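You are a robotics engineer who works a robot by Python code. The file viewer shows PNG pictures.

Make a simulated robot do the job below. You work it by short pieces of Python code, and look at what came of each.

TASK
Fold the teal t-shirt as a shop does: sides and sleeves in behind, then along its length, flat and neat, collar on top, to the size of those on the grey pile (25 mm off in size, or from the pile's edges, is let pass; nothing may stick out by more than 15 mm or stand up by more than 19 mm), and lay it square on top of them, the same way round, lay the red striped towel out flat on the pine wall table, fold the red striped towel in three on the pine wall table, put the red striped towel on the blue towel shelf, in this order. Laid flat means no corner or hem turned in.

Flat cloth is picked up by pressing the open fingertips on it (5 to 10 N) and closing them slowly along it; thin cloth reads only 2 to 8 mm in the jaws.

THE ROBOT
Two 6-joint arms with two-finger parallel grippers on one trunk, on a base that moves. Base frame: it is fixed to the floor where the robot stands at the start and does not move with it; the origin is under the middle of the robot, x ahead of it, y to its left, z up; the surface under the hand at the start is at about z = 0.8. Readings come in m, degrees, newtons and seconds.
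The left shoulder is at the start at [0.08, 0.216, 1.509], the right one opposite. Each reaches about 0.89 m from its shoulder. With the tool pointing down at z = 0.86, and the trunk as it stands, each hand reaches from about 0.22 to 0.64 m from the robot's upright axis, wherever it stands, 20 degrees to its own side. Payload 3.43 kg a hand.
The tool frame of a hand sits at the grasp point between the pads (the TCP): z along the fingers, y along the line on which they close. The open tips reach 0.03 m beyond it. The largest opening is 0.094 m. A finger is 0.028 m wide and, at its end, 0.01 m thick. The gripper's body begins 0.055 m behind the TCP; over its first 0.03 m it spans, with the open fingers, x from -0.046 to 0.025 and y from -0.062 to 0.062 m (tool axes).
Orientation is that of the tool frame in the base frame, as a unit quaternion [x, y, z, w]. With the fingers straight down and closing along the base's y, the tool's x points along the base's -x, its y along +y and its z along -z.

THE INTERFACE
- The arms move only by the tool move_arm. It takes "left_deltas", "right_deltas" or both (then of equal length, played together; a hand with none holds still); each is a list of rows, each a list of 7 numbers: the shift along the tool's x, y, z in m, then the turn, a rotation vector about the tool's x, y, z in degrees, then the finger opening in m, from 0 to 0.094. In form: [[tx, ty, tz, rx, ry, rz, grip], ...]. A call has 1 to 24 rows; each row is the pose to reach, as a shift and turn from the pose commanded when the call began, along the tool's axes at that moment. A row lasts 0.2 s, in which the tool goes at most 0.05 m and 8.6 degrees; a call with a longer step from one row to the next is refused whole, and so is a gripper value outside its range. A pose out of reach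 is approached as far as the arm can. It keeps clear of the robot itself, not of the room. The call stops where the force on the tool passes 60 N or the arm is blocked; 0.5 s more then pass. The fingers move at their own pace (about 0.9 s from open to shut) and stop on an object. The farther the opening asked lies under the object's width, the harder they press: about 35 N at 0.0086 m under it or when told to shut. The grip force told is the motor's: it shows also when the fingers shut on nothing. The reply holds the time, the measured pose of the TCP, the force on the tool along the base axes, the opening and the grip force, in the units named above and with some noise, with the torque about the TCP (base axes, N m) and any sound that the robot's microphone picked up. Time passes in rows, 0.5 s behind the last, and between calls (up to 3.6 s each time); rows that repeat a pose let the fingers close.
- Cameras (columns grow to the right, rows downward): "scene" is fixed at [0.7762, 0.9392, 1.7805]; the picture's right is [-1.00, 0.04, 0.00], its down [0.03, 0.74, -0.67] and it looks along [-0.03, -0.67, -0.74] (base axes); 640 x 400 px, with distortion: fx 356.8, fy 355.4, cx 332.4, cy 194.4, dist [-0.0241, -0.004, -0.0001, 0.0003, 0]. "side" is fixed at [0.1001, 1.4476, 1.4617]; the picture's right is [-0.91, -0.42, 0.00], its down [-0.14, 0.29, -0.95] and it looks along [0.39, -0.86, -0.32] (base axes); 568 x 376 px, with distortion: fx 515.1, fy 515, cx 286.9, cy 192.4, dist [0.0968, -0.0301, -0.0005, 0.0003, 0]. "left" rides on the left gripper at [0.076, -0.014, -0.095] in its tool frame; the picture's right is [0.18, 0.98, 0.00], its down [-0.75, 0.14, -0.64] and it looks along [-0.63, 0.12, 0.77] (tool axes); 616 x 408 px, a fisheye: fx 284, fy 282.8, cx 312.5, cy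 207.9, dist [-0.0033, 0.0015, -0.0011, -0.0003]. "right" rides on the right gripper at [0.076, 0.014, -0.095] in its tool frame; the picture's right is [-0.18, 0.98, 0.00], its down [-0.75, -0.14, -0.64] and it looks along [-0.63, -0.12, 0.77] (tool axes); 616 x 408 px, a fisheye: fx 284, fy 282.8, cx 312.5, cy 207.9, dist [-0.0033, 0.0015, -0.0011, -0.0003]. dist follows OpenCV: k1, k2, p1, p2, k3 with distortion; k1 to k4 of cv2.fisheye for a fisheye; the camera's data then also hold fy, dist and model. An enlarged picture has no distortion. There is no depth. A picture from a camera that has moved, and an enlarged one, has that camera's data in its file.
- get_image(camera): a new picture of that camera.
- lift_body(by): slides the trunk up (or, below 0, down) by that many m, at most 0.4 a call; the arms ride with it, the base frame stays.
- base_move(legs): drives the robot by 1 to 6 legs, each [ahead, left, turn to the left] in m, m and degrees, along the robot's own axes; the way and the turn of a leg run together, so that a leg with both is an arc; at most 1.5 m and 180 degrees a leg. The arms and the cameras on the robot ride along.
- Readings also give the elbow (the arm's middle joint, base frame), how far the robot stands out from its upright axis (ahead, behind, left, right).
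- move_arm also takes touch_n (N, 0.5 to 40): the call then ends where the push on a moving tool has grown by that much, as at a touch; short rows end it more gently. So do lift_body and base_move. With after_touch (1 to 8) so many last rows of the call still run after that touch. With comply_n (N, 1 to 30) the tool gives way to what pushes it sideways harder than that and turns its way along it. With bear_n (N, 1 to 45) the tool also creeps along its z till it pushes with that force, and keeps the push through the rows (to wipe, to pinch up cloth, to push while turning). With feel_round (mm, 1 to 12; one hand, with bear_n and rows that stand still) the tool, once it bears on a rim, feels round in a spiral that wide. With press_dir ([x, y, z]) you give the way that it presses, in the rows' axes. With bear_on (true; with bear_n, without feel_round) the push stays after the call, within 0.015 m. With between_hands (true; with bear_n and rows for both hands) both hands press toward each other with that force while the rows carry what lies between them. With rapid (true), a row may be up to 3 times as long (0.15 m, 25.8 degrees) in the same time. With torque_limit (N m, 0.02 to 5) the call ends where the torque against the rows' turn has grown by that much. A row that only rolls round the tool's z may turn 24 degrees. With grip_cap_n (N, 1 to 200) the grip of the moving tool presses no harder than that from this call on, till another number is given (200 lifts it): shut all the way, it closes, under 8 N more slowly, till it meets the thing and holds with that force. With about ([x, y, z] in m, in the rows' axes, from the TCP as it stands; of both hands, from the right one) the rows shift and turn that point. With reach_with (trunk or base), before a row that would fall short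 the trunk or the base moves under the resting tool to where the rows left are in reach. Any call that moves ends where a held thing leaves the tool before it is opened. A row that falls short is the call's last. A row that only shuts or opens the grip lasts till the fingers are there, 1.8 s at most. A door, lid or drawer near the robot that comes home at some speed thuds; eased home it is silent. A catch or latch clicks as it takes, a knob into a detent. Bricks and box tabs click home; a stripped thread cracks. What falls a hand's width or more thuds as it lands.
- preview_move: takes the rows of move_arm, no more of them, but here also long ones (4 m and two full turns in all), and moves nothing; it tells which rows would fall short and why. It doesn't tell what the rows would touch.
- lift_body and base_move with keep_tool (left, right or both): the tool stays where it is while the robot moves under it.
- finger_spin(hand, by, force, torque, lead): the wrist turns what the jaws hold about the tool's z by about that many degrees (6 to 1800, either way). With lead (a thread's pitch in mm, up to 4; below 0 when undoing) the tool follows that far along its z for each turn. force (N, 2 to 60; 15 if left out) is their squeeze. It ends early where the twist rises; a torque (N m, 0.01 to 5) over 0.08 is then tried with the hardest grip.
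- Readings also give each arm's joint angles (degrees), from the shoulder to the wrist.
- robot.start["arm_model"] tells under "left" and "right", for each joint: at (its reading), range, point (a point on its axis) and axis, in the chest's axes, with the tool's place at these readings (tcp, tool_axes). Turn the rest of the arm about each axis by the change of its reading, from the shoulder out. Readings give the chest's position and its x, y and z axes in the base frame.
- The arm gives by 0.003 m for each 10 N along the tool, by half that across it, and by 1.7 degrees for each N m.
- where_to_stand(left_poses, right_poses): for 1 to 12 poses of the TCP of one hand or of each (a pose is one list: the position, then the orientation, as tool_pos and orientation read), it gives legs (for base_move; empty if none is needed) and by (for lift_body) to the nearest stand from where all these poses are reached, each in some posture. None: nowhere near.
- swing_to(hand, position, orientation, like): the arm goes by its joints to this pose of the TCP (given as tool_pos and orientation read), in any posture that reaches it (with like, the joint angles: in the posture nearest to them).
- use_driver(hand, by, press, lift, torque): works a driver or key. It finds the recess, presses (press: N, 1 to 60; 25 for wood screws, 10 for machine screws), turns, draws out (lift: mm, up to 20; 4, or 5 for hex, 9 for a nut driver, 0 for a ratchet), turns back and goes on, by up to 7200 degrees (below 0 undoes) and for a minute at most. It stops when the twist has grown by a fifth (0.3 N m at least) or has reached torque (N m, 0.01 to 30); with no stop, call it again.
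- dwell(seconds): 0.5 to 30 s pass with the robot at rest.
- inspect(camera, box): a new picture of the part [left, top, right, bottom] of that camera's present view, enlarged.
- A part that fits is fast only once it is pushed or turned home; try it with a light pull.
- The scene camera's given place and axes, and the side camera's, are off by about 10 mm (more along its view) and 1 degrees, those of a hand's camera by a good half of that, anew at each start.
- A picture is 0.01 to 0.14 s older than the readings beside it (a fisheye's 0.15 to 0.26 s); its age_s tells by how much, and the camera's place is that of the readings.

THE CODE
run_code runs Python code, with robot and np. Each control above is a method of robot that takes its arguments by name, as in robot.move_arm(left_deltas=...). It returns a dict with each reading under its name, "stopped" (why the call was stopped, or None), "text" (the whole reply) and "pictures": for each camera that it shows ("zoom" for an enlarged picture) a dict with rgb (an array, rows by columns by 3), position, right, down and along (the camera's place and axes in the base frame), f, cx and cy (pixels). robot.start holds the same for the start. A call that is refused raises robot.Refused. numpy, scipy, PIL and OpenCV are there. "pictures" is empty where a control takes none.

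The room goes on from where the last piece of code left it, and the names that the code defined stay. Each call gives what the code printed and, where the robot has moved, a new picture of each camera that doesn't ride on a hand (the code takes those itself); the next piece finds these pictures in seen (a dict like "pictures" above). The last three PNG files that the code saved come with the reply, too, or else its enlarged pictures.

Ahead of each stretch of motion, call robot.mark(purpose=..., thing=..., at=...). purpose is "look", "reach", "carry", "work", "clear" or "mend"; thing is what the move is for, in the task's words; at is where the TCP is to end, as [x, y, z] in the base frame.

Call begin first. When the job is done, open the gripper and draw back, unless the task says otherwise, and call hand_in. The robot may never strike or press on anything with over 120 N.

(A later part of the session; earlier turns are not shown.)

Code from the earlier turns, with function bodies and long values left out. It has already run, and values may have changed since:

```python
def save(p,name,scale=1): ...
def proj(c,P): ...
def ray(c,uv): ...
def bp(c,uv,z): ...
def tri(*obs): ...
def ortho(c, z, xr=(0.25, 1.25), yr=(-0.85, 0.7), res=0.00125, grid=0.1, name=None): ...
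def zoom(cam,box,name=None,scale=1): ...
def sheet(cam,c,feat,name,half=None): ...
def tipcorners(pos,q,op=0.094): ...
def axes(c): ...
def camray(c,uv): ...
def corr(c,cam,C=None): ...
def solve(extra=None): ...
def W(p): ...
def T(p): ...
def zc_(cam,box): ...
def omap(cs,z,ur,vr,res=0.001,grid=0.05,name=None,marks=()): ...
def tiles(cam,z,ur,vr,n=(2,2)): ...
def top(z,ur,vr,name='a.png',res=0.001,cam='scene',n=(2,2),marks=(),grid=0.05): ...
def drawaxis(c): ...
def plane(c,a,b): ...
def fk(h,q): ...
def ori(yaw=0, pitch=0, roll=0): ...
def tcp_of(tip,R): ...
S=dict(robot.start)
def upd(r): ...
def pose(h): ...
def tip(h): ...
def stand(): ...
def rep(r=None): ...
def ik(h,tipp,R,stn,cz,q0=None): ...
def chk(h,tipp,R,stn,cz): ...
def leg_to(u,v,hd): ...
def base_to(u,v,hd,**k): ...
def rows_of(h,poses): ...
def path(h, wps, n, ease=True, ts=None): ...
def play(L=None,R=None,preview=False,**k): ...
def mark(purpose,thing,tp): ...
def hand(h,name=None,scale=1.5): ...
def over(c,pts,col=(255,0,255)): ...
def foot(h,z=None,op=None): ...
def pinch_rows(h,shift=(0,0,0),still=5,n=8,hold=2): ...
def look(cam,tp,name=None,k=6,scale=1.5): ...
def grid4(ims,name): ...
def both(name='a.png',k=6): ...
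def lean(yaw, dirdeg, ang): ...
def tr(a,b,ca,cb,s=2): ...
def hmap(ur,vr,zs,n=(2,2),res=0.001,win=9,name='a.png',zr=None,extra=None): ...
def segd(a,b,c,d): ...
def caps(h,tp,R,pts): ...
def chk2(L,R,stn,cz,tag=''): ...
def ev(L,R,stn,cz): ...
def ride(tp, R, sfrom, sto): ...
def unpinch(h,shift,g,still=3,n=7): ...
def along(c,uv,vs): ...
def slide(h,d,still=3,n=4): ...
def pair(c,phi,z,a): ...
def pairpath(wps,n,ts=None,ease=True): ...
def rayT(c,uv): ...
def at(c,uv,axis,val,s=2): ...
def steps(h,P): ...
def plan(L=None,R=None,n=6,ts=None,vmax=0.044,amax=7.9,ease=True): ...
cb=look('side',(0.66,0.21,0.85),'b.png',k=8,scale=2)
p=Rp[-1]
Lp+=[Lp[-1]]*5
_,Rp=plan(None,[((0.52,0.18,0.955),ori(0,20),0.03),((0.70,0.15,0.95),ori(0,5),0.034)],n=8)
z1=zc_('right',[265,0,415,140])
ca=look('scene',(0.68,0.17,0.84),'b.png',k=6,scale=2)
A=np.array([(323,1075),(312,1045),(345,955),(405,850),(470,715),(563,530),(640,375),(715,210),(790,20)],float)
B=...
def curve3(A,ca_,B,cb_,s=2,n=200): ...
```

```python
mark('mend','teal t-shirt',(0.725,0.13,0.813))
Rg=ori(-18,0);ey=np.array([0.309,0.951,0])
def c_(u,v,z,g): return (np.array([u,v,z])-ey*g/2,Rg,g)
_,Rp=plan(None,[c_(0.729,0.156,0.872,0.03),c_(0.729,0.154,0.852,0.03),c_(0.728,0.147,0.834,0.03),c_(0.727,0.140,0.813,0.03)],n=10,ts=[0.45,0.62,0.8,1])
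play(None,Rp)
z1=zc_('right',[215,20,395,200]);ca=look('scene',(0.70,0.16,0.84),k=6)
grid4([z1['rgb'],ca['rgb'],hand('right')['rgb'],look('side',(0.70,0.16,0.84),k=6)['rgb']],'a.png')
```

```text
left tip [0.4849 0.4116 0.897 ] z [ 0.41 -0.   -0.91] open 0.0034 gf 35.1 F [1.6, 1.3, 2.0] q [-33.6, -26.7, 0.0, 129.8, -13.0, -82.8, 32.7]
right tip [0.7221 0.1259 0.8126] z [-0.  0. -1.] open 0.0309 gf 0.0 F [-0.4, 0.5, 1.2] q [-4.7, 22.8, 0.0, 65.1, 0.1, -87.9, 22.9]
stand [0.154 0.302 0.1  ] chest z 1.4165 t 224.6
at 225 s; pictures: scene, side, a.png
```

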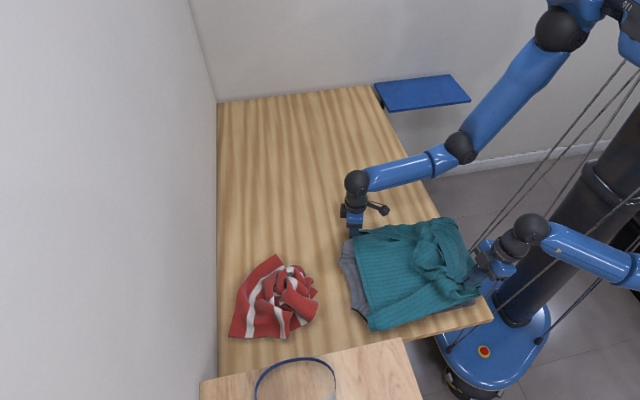

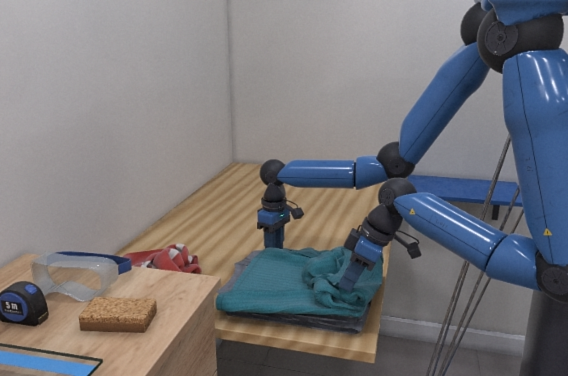

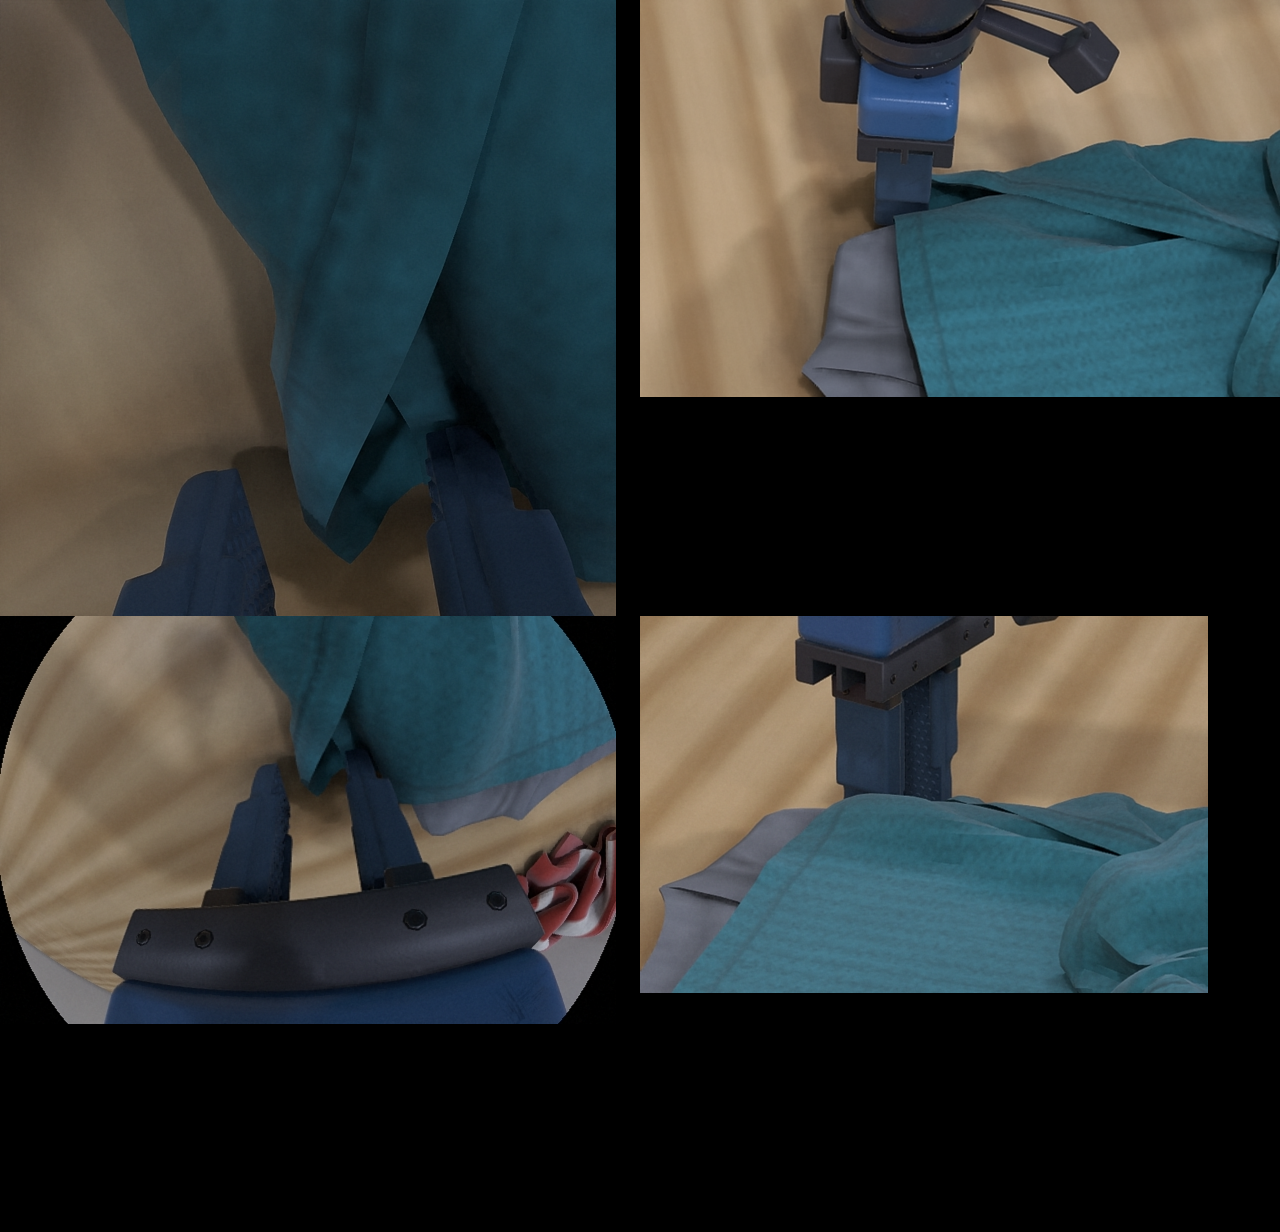

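```python
p=tip('right');R=pose('right')[1];q=p+np.array([-0.006,0.002,-0.006])
Rp=[(p+(q-p)*0.6,R,0.03),(q,R,0.026),(q,R,0.016),(q,R,0.006),(q,R,0),(q,R,0)]
play(None,Rp)
if S['right_opening']>0.001:
    _,Rp=plan(None,[((0.716,0.113,0.835),ori(-18,0),0),((0.714,0.105,0.868),ori(-18,0),0)],n=6)
    play(None,Rp)
ca=look('scene',(0.68,0.18,0.85),k=5)
grid4([hand('right')['rgb'],ca['rgb'],zc_('right',[215,0,415,160])['rgb'][:408],look('side',(0.68,0.18,0.85),k=6)['rgb']],'a.png')
```

```text
left tip [0.4849 0.4117 0.897 ] z [ 0.41 -0.   -0.91] open 0.0034 gf 35.1 F [1.5, 1.4, 1.7] q [-33.6, -26.7, 0.0, 129.8, -13.0, -82.8, 32.7]
right tip [0.7162 0.1278 0.8071] z [-0.   -0.01 -1.  ] open 0.0025 gf 35.0 F [1.2, 0.6, 0.6] q [-5.1, 21.9, 0.0, 65.4, -0.2, -87.4, 23.4]
stand [0.154 0.302 0.1  ] chest z 1.4165 t 226.9
left tip [0.4849 0.4117 0.897 ] z [ 0.41 -0.   -0.91] open 0.0034 gf 35.5 F [1.5, 1.4, 1.6] q [-33.6, -26.7, 0.0, 129.8, -13.0, -82.8, 32.7]
right tip [0.7135 0.1041 0.8674] z [-0.  0. -1.] open 0.0025 gf 34.9 F [1.0, 0.5, -1.3] q [-2.1, 20.4, 0.0, 78.6, 0.2, -99.0, 20.3]
stand [0.154 0.302 0.1  ] chest z 1.4164 t 228.5
at 229 s; pictures: scene, side, a.png
```

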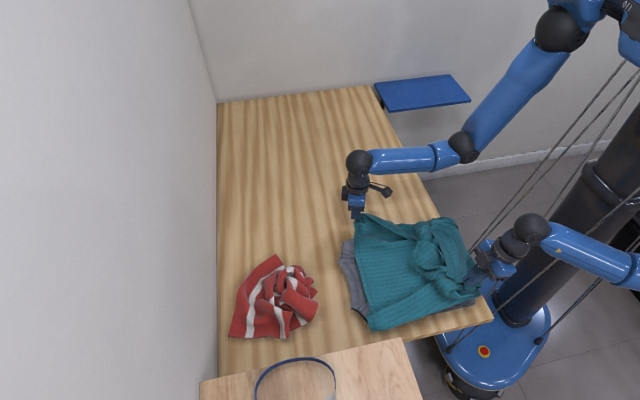

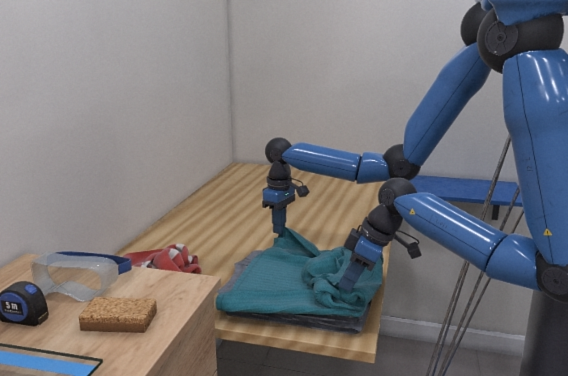

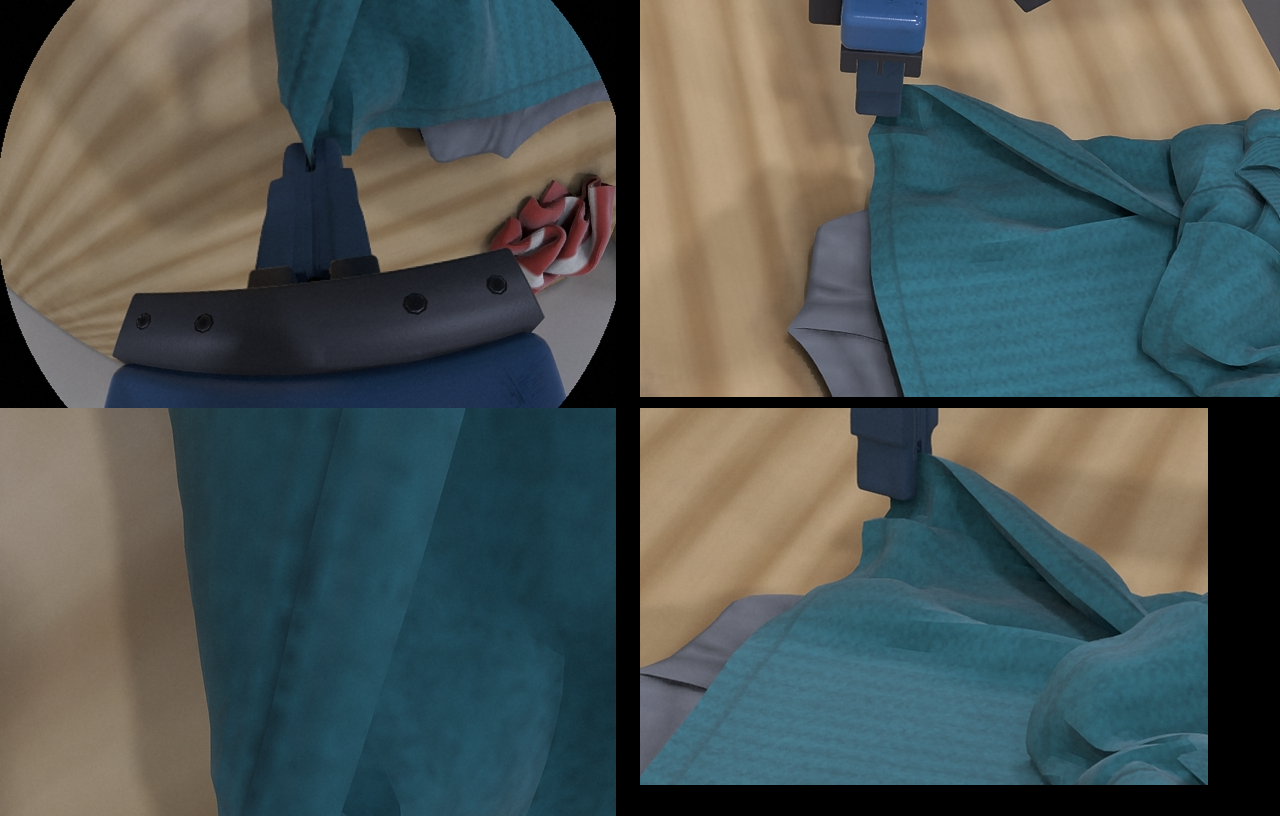

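```python
W_=[((0.712,0.094,0.880),ori(-15,0),0),((0.722,0.118,0.903),lean(-10,90,5),0),((0.737,0.165,0.905),lean(-5,90,18),0),((0.745,0.205,0.885),lean(0,90,32),0),((0.746,0.228,0.866),lean(0,90,40),0)]
for w in W_[2:]: chk2((tip('left'),pose('left')[1]),w,stand(),1.4165)
_,Rp=plan(None,W_,n=14)
r=play(None,Rp,preview=True)
if 'every row' in r['text']:
    play(None,Rp)
    ca=look('scene',(0.68,0.22,0.85),k=5)
    grid4([hand('right')['rgb'],ca['rgb'],hand('left')['rgb'],look('side',(0.68,0.2,0.85),k=6)['rgb']],'a.png')
```

```text
err 0.0 0.0 gap 0.155 (3, 0) [-34 -27 130 -13 -83  33] [ -17   28   70  -18 -104   18] elb z 1.08 1.12
 err 0.0 0.0 gap 0.118 (1, 0) [-34 -27 130 -13 -83  33] [-25  38  45 -29 -98  25] elb z 1.08 1.16
 err 0.0 8.7 gap 0.117 (1, 0) [-34 -27 130 -13 -83  33] [-30  51  14 -34 -86  38] elb z 1.08 1.22
right hand would fall short: row 14 (row 14: the arm is stretched; short by 0.011 m and 2.0 degrees; the last pose is in reach with the trunk moved by -0.05 m; with reach_with the robot looks for a place from which the rows are in reach)
at 229 s; pictures: scene, side
```

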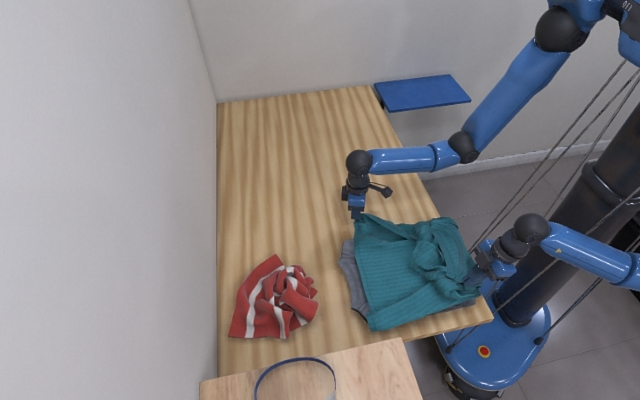

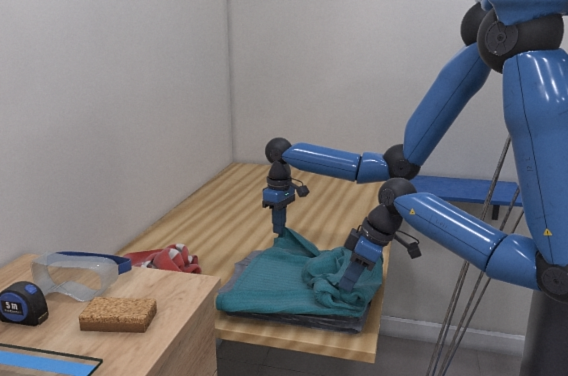

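```python
W_=[((0.712,0.094,0.880),ori(-15,0),0),((0.722,0.118,0.903),lean(-10,100,5),0),((0.737,0.165,0.905),lean(-5,102,18),0),((0.744,0.205,0.885),lean(0,104,32),0),((0.745,0.228,0.866),lean(0,105,40),0)]
for w in W_[3:]: chk2((tip('left'),pose('left')[1]),w,stand(),1.4165)
_,Rp=plan(None,W_,n=14)
r=play(None,Rp,preview=True)
if 'every row' in r['text']:
    play(None,Rp)
    ca=look('scene',(0.68,0.22,0.85),k=5)
    grid4([hand('right')['rgb'],ca['rgb'],hand('left')['rgb'],look('side',(0.68,0.2,0.85),k=6)['rgb']],'a.png')
```

```text
err 0.0 0.0 gap 0.114 (3, 1) [-34 -27 130 -13 -83  33] [-26  31  58 -31 -96  25] elb z 1.08 1.13
 err 0.0 0.0 gap 0.093 (1, 0) [-34 -27 130 -13 -83  33] [-31  38  40 -38 -90  36] elb z 1.08 1.15
every row is in reach
left tip [0.4849 0.4117 0.897 ] z [ 0.41 -0.   -0.91] open 0.0034 gf 35.2 F [1.5, 1.2, 1.6] q [-33.6, -26.7, 0.0, 129.8, -12.9, -82.8, 32.7]
right tip [0.7455 0.2284 0.8661] z [ 0.17 -0.63 -0.76] open 0.0025 gf 35.6 F [-0.5, -0.6, -1.5] q [-31.5, 38.4, 0.0, 38.1, -38.4, -89.9, 36.8]
stand [0.154 0.302 0.1  ] chest z 1.4165 t 232.0
at 232 s; pictures: scene, side, a.png
```

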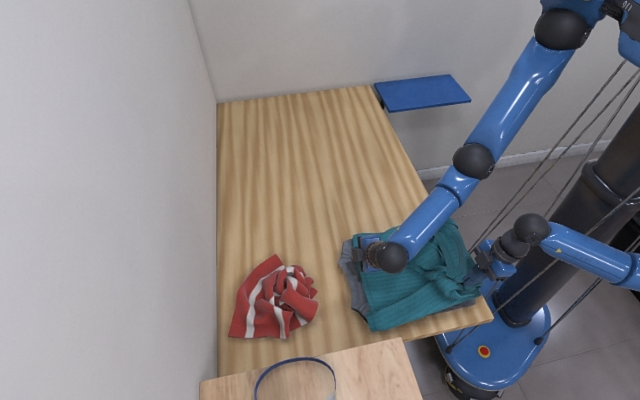

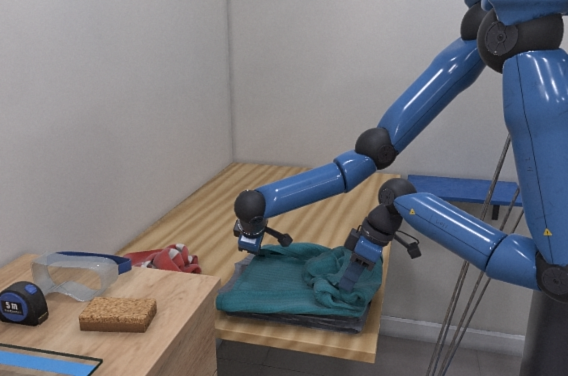

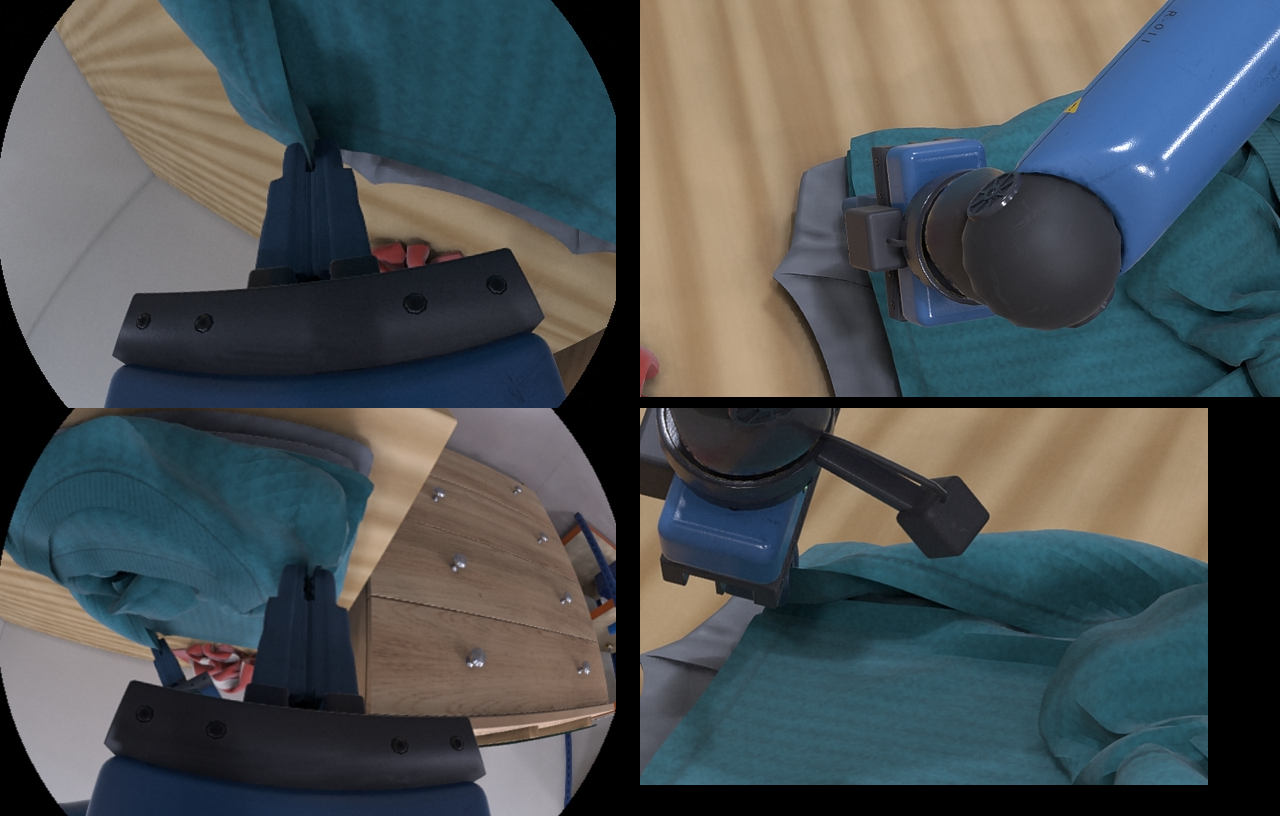

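```python
top(0.85,(0.50,0.82),(0.10,0.34),'a.png',res=0.0004,n=(1,1))
cr=hand('right','b.png');cb=look('side',(0.66,0.2,0.85),'c.png',k=6,scale=2)
```

```text
at 232 s; pictures: a.png, b.png, c.png
```

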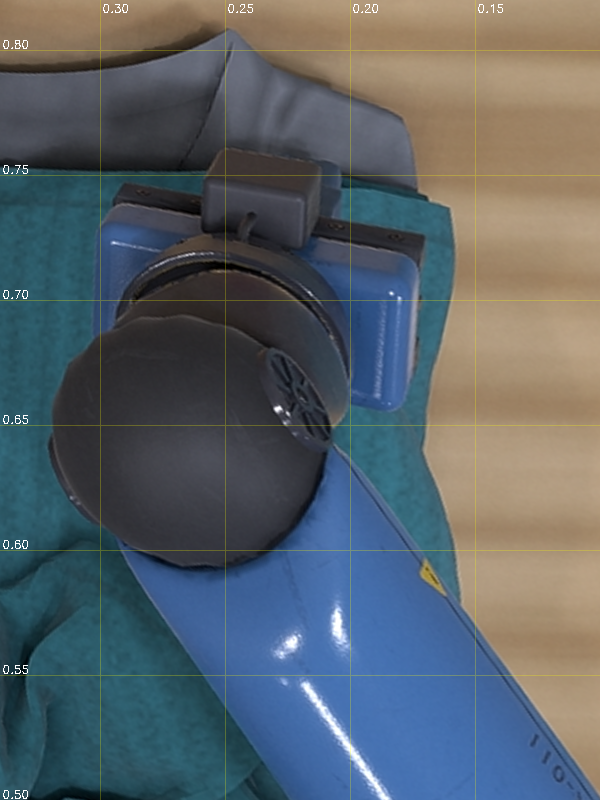

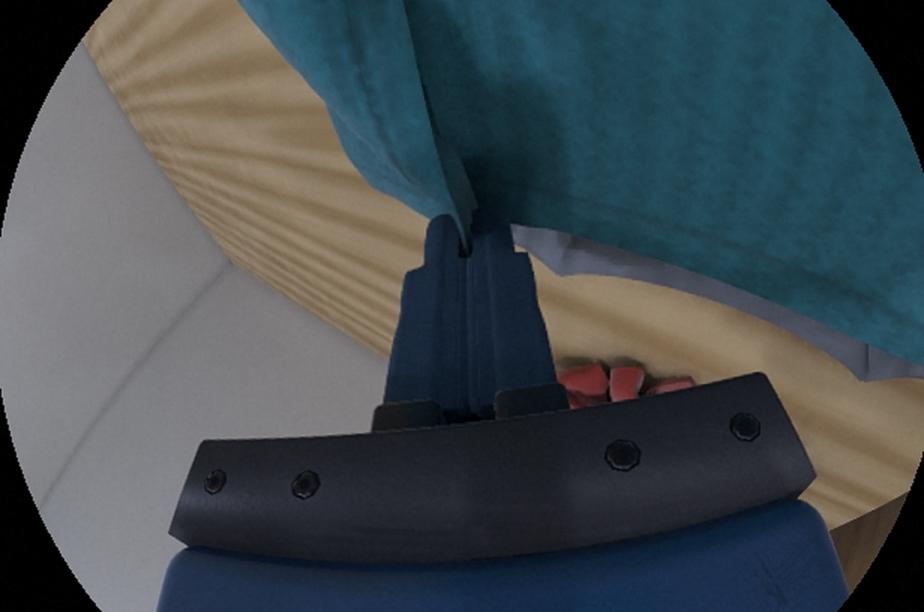

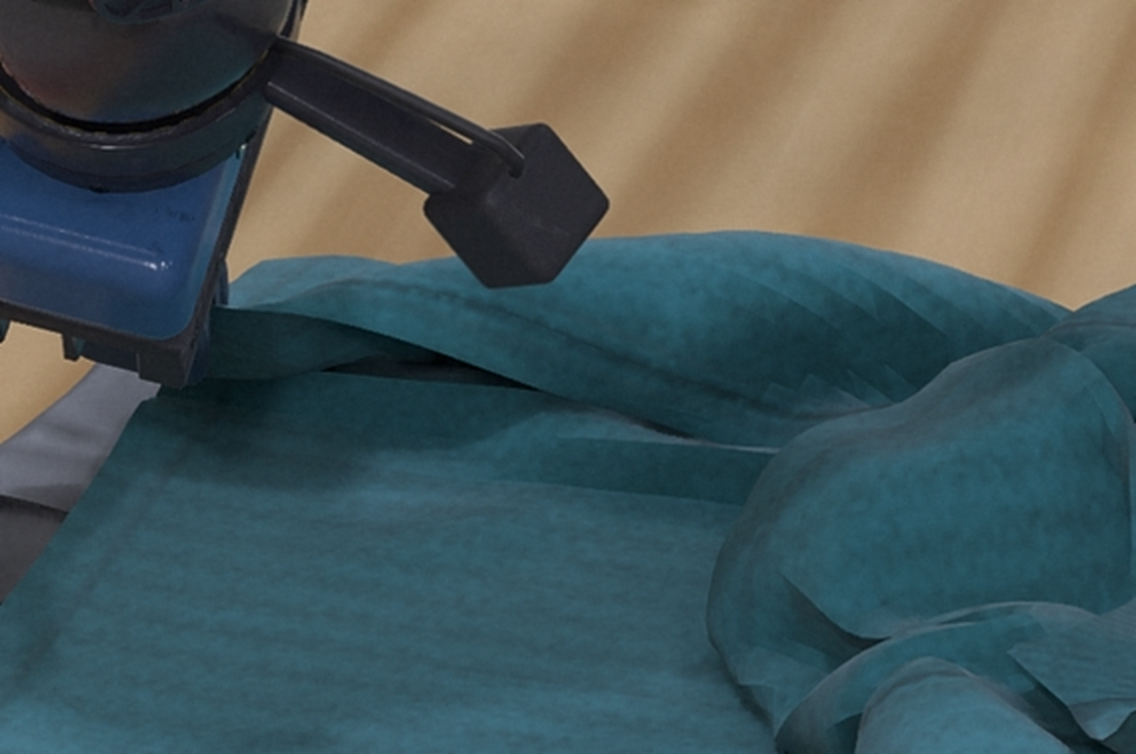

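```python
W_=[((0.758,0.240,0.870),lean(0,107,40),0),((0.759,0.243,0.857),lean(0,108,42),0)]
_,Rp=plan(None,W_,n=6)
p=Rp[-1];zt=T(p[1][:,2])
Rp+=[(p[0],p[1],0.010),(p[0]+[0,0,0.002],p[1],0.014),(p[0]+[0,0.004,0.004],p[1],0.016),(p[0]+[-0.001,0.016,0.008],p[1],0.016),(p[0]+[-0.004,0.032,0.018],p[1],0.018),(p[0]+[-0.010,0.046,0.034],p[1],0.02)]
r=play(None,Rp,preview=True)
if 'every row' in r['text']:
    play(None,Rp)
    cr=hand('right','b.png');cb=look('side',(0.66,0.25,0.85),'c.png',k=5,scale=2);top(0.85,(0.48,0.82),(0.10,0.50),'a.png',res=0.0005)
```

```text
right hand would fall short: row 11 (row 11: the arm is stretched; short by 0.019 m and 0.0 degrees; another posture of the arm reaches the last pose; with reach_with the robot looks for a place from which the rows are in reach)
at 232 s; pictures: scene, side
```

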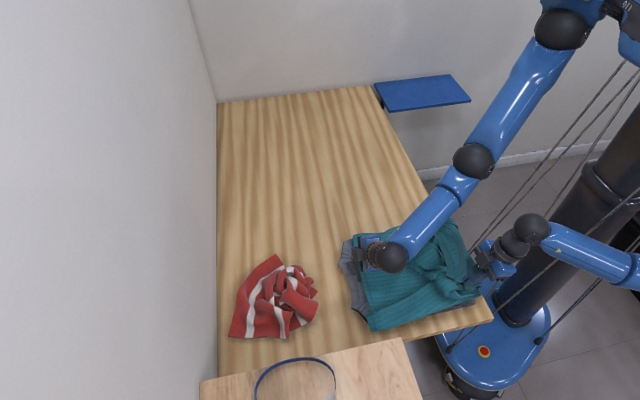

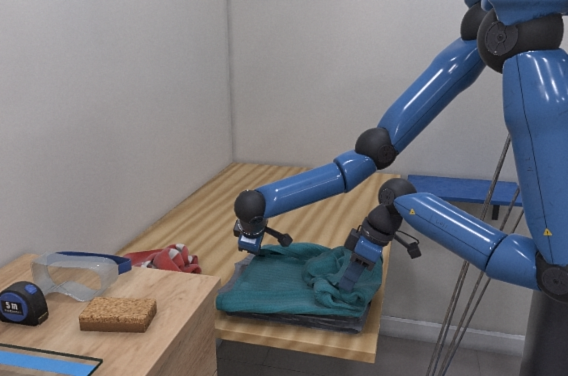

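```python
W_=[((0.758,0.240,0.870),lean(0,107,40),0),((0.759,0.243,0.857),lean(0,108,42),0)]
_,Rp=plan(None,W_,n=6)
p=Rp[-1]
Rp+=[(p[0],p[1],0.010),(p[0]+[0,0,0.002],p[1],0.014),(p[0]+[0,0.005,0.004],lean(0,109,41),0.016),(p[0]+[-0.001,0.018,0.008],lean(0,111,37),0.016),(p[0]+[-0.003,0.036,0.018],lean(0,114,31),0.02),(p[0]+[-0.006,0.06,0.03],lean(0,120,25),0.024),
     (np.array([0.75,0.335,0.90]),lean(0,132,19),0.028),(np.array([0.745,0.365,0.908]),lean(0,150,14),0.03),(np.array([0.74,0.385,0.91]),lean(0,180,11),0.03)]
print(steps('right',Rp))
for w in Rp[-5:]: chk2((tip('left'),pose('left')[1]),w,stand(),1.4165)
r=play(None,Rp,preview=True)
if 'every row' in r['text']:
    play(None,Rp)
    cr=hand('right','b.png');cb=look('side',(0.66,0.3,0.85),'c.png',k=4.5,scale=2);top(0.85,(0.48,0.82),(0.10,0.50),'a.png',res=0.0005)
```

```text
(np.float64(0.03179387624972237), np.float64(7.5175323171440045))
 err 0.0 0.0 gap 0.088 (1, 0) [-34 -27 130 -13 -83  33] [-33  38  45 -31 -88  35] elb z 1.08 1.15
 err 0.0 0.0 gap 0.088 (1, 0) [-34 -27 130 -13 -83  33] [-33  36  53 -25 -90  33] elb z 1.08 1.14
 err 0.0 0.0 gap 0.087 (1, 0) [-34 -27 130 -13 -83  33] [-33  35  59 -19 -91  33] elb z 1.08 1.14
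 err 0.0 0.0 gap 0.087 (1, 0) [-34 -27 130 -13 -83  33] [-34  34  62 -13 -90  33] elb z 1.08 1.14
 err 0.0 0.0 gap 0.091 (1, 1) [-34 -27 130 -13 -83  33] [-33  33  65  -6 -89  33] elb z 1.08 1.13
every row is in reach
left tip [0.4851 0.4118 0.897 ] z [ 0.41 -0.   -0.91] open 0.0034 gf 34.8 F [1.4, 1.2, 1.3] q [-33.6, -26.7, 0.0, 129.7, -13.0, -82.7, 32.7]
right tip [0.7403 0.3833 0.9104] z [ 0.19  0.   -0.98] open 0.0311 gf 0.0 F [0.8, 0.0, 0.8] q [-32.8, 33.4, 0.0, 64.4, -5.9, -88.6, 32.6]
stand [0.154 0.302 0.1  ] chest z 1.4168 t 236.7
at 237 s; pictures: scene, side, b.png, c.png, a.png
```

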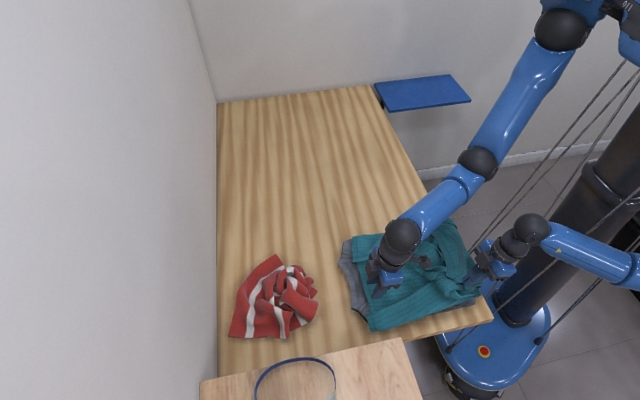

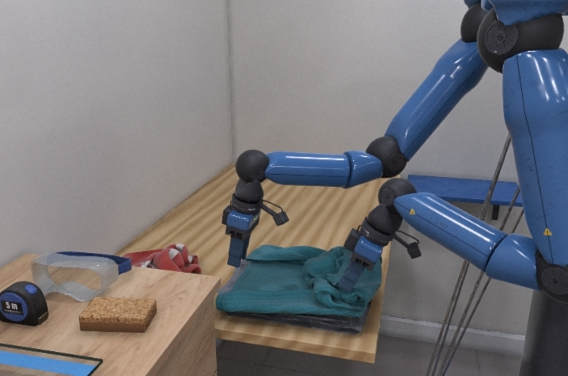

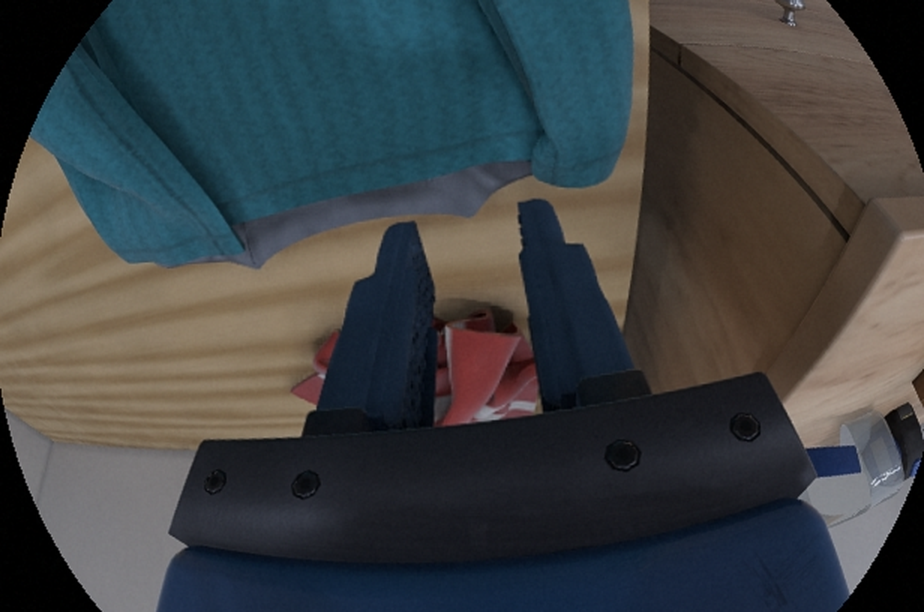

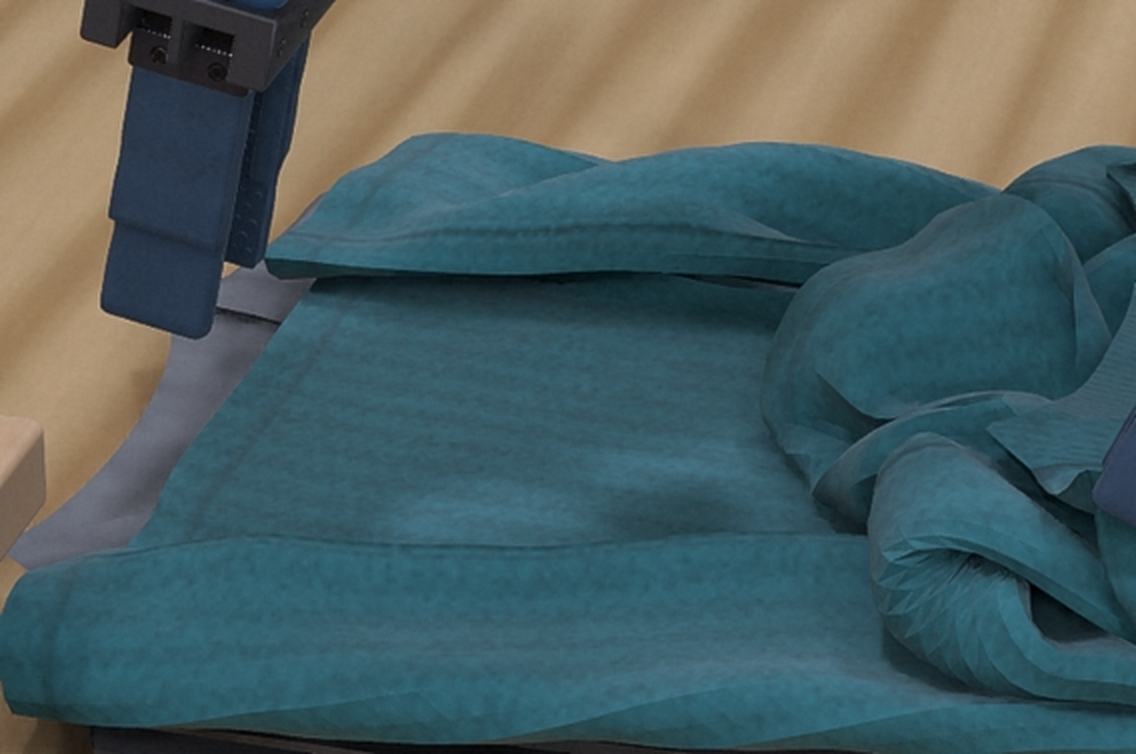

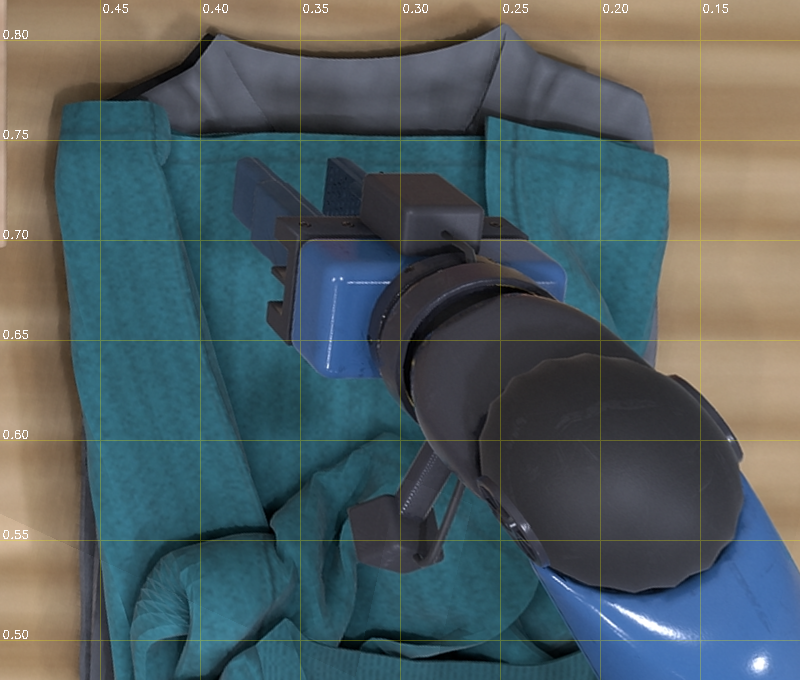

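```python
z1=zc_('right',[305,10,445,140]);save(z1,'a.png',1.6)
ca=look('scene',(0.73,0.43,0.845),'b.png',k=6,scale=2)
```

```text
at 237 s; pictures: a.png, b.png
```

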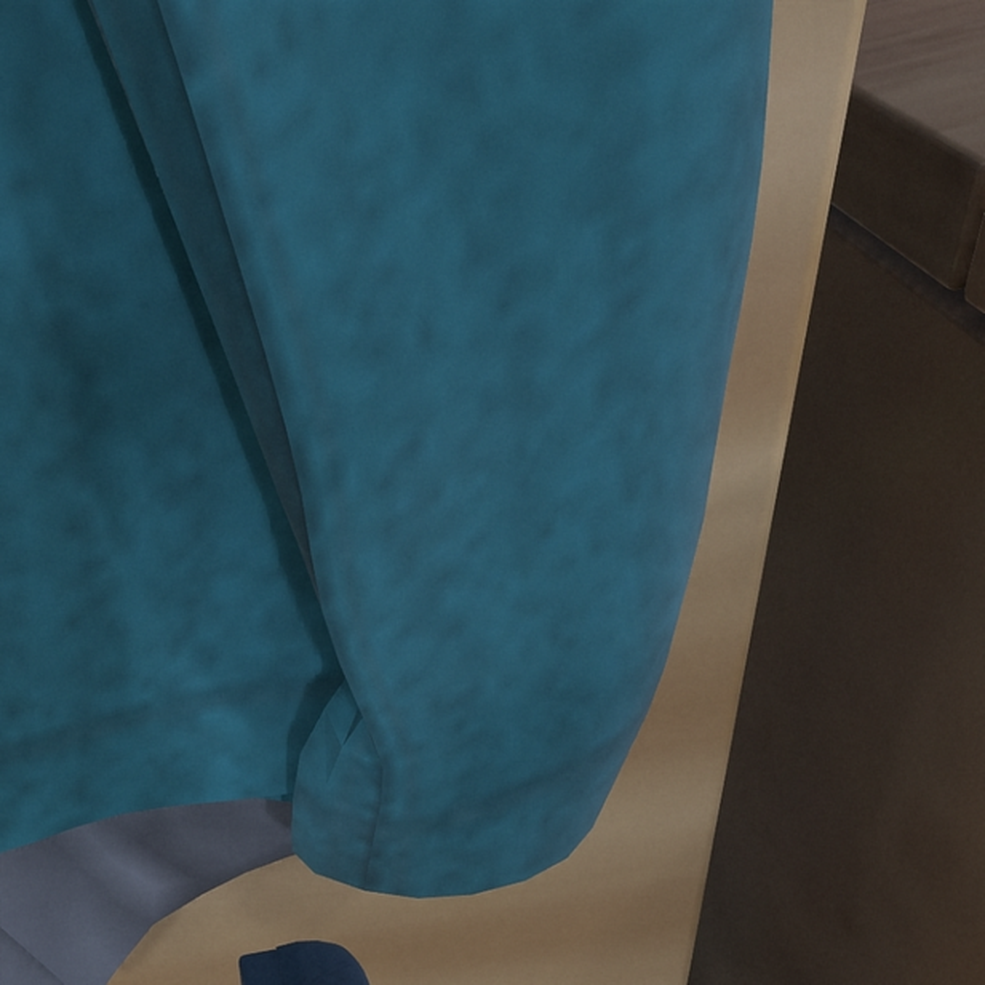

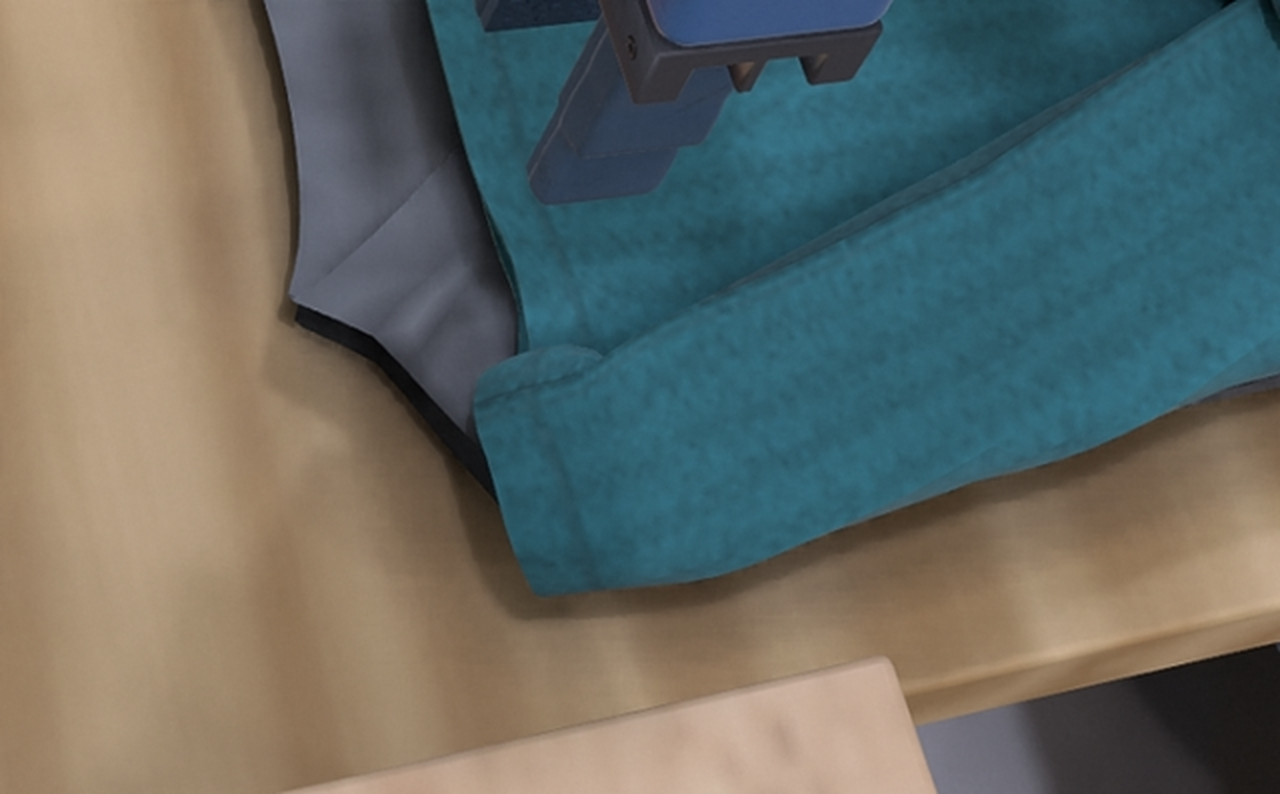

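```python
mark('mend','teal t-shirt',(0.735,0.378,0.855))
Rg=lean(12,192,9)
chk2((tip('left'),pose('left')[1]),((0.737,0.418,0.838),Rg),stand(),1.4168)
_,Rp=plan(None,[((0.738,0.410,0.875),Rg,0.034),((0.737,0.418,0.848),Rg,0.034)],n=6)
r=play(None,Rp,preview=True)
if 'every row' in r['text']:
    play(None,Rp)
    r=play(None,pinch_rows('right',(0.003,-0.015,0),still=5),bear_n=7)
    grid4([hand('right')['rgb'],look('scene',(0.72,0.41,0.85),k=6)['rgb'],zc_('right',[230,0,410,170])['rgb'][100:508],look('side',(0.70,0.40,0.85),k=6)['rgb']],'a.png')
```

```text
err 0.0 0.0 gap 0.079 (1, 0) [-34 -27 130 -13 -83  33] [-35  40  39  -4 -71  24] elb z 1.08 1.16
every row is in reach
left tip [0.4852 0.4118 0.8969] z [ 0.41 -0.   -0.91] open 0.0034 gf 35.6 F [1.4, 1.4, 1.4] q [-33.6, -26.7, 0.0, 129.7, -13.0, -82.7, 32.7]
right tip [0.7362 0.4188 0.8476] z [ 0.15  0.03 -0.99] open 0.034 gf 0.0 F [0.9, -0.1, 1.7] q [-34.8, 39.9, 0.0, 41.8, -3.4, -73.5, 23.1]
stand [0.154 0.302 0.1  ] chest z 1.4168 t 238.3
left tip [0.4843 0.4119 0.8973] z [ 0.41 -0.   -0.91] open 0.0034 gf 35.0 F [1.5, 1.7, 1.6] q [-33.6, -26.7, 0.0, 129.7, -13.0, -82.7, 32.7]
right tip [0.7404 0.4067 0.8451] z [ 0.15  0.04 -0.99] open 0.0025 gf 35.0 F [-2.0, 3.9, 8.5] q [-33.4, 38.9, 0.0, 43.0, -2.9, -73.3, 22.0]
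stand [0.154 0.302 0.1  ] chest z 1.4169 t 241.6
at 242 s; pictures: scene, side, a.png
```

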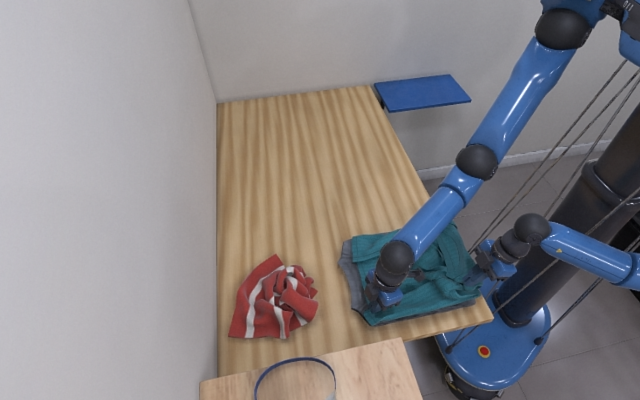

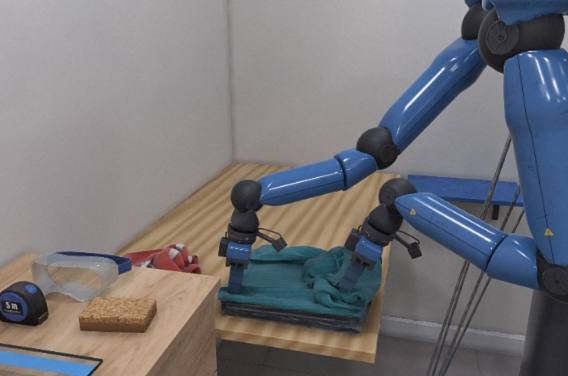

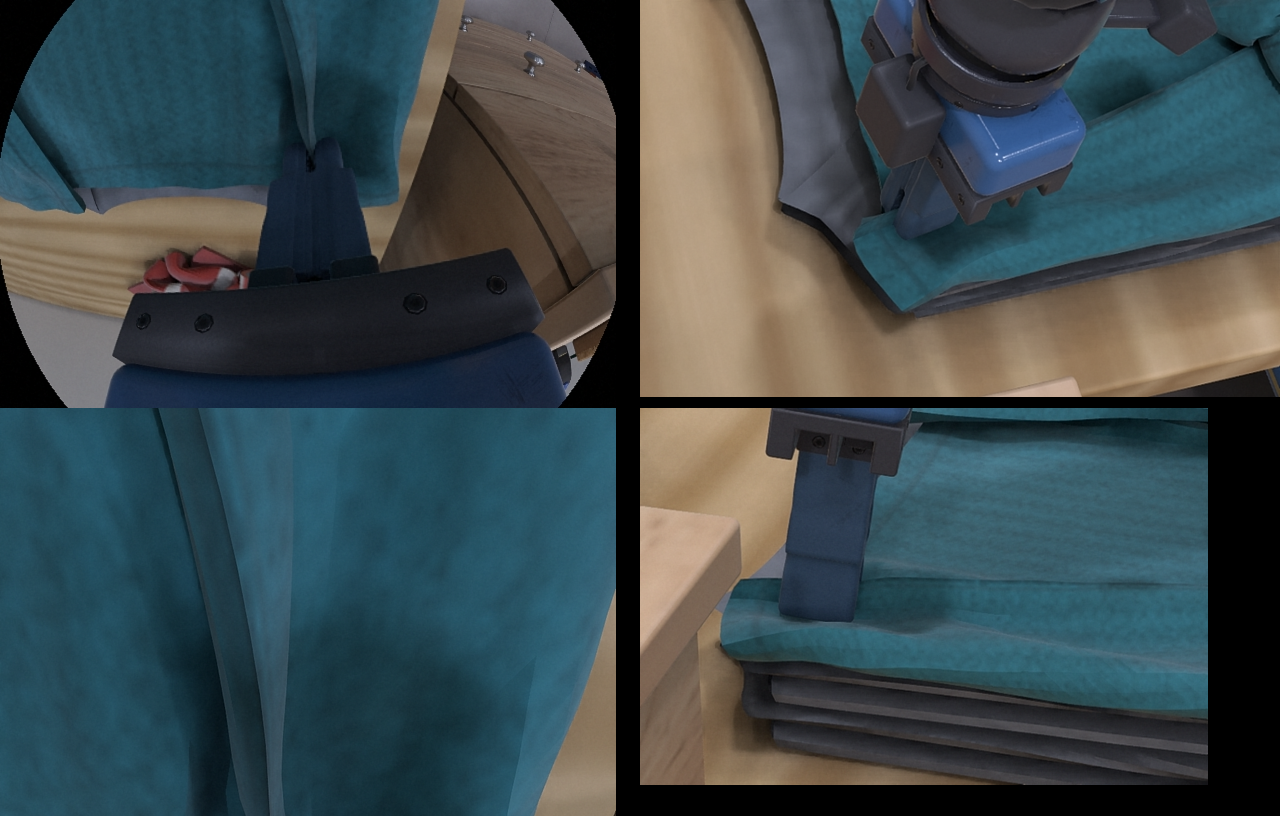

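```python
_,Rp=plan(None,[((0.741,0.400,0.858),lean(8,215,13),0),((0.741,0.385,0.858),lean(3,235,22),0)],n=5)
play(None,Rp)
top(0.85,(0.48,0.82),(0.10,0.50),'a.png',res=0.0005);cr=hand('right','b.png');cb=look('side',(0.66,0.38,0.85),'c.png',k=4.5,scale=2)
```

```text
left tip [0.4849 0.4118 0.8971] z [ 0.41 -0.   -0.91] open 0.0034 gf 35.2 F [1.5, 1.6, 1.4] q [-33.6, -26.7, 0.0, 129.7, -13.0, -82.7, 32.7]
right tip [0.741  0.3822 0.8546] z [ 0.22  0.3  -0.93] open 0.0023 gf 35.4 F [1.1, 1.3, 1.7] q [-26.3, 25.9, 0.0, 64.6, 10.5, -71.3, 21.4]
stand [0.154 0.302 0.1  ] chest z 1.4168 t 243.2
at 243 s; pictures: scene, side, a.png, b.png, c.png
```

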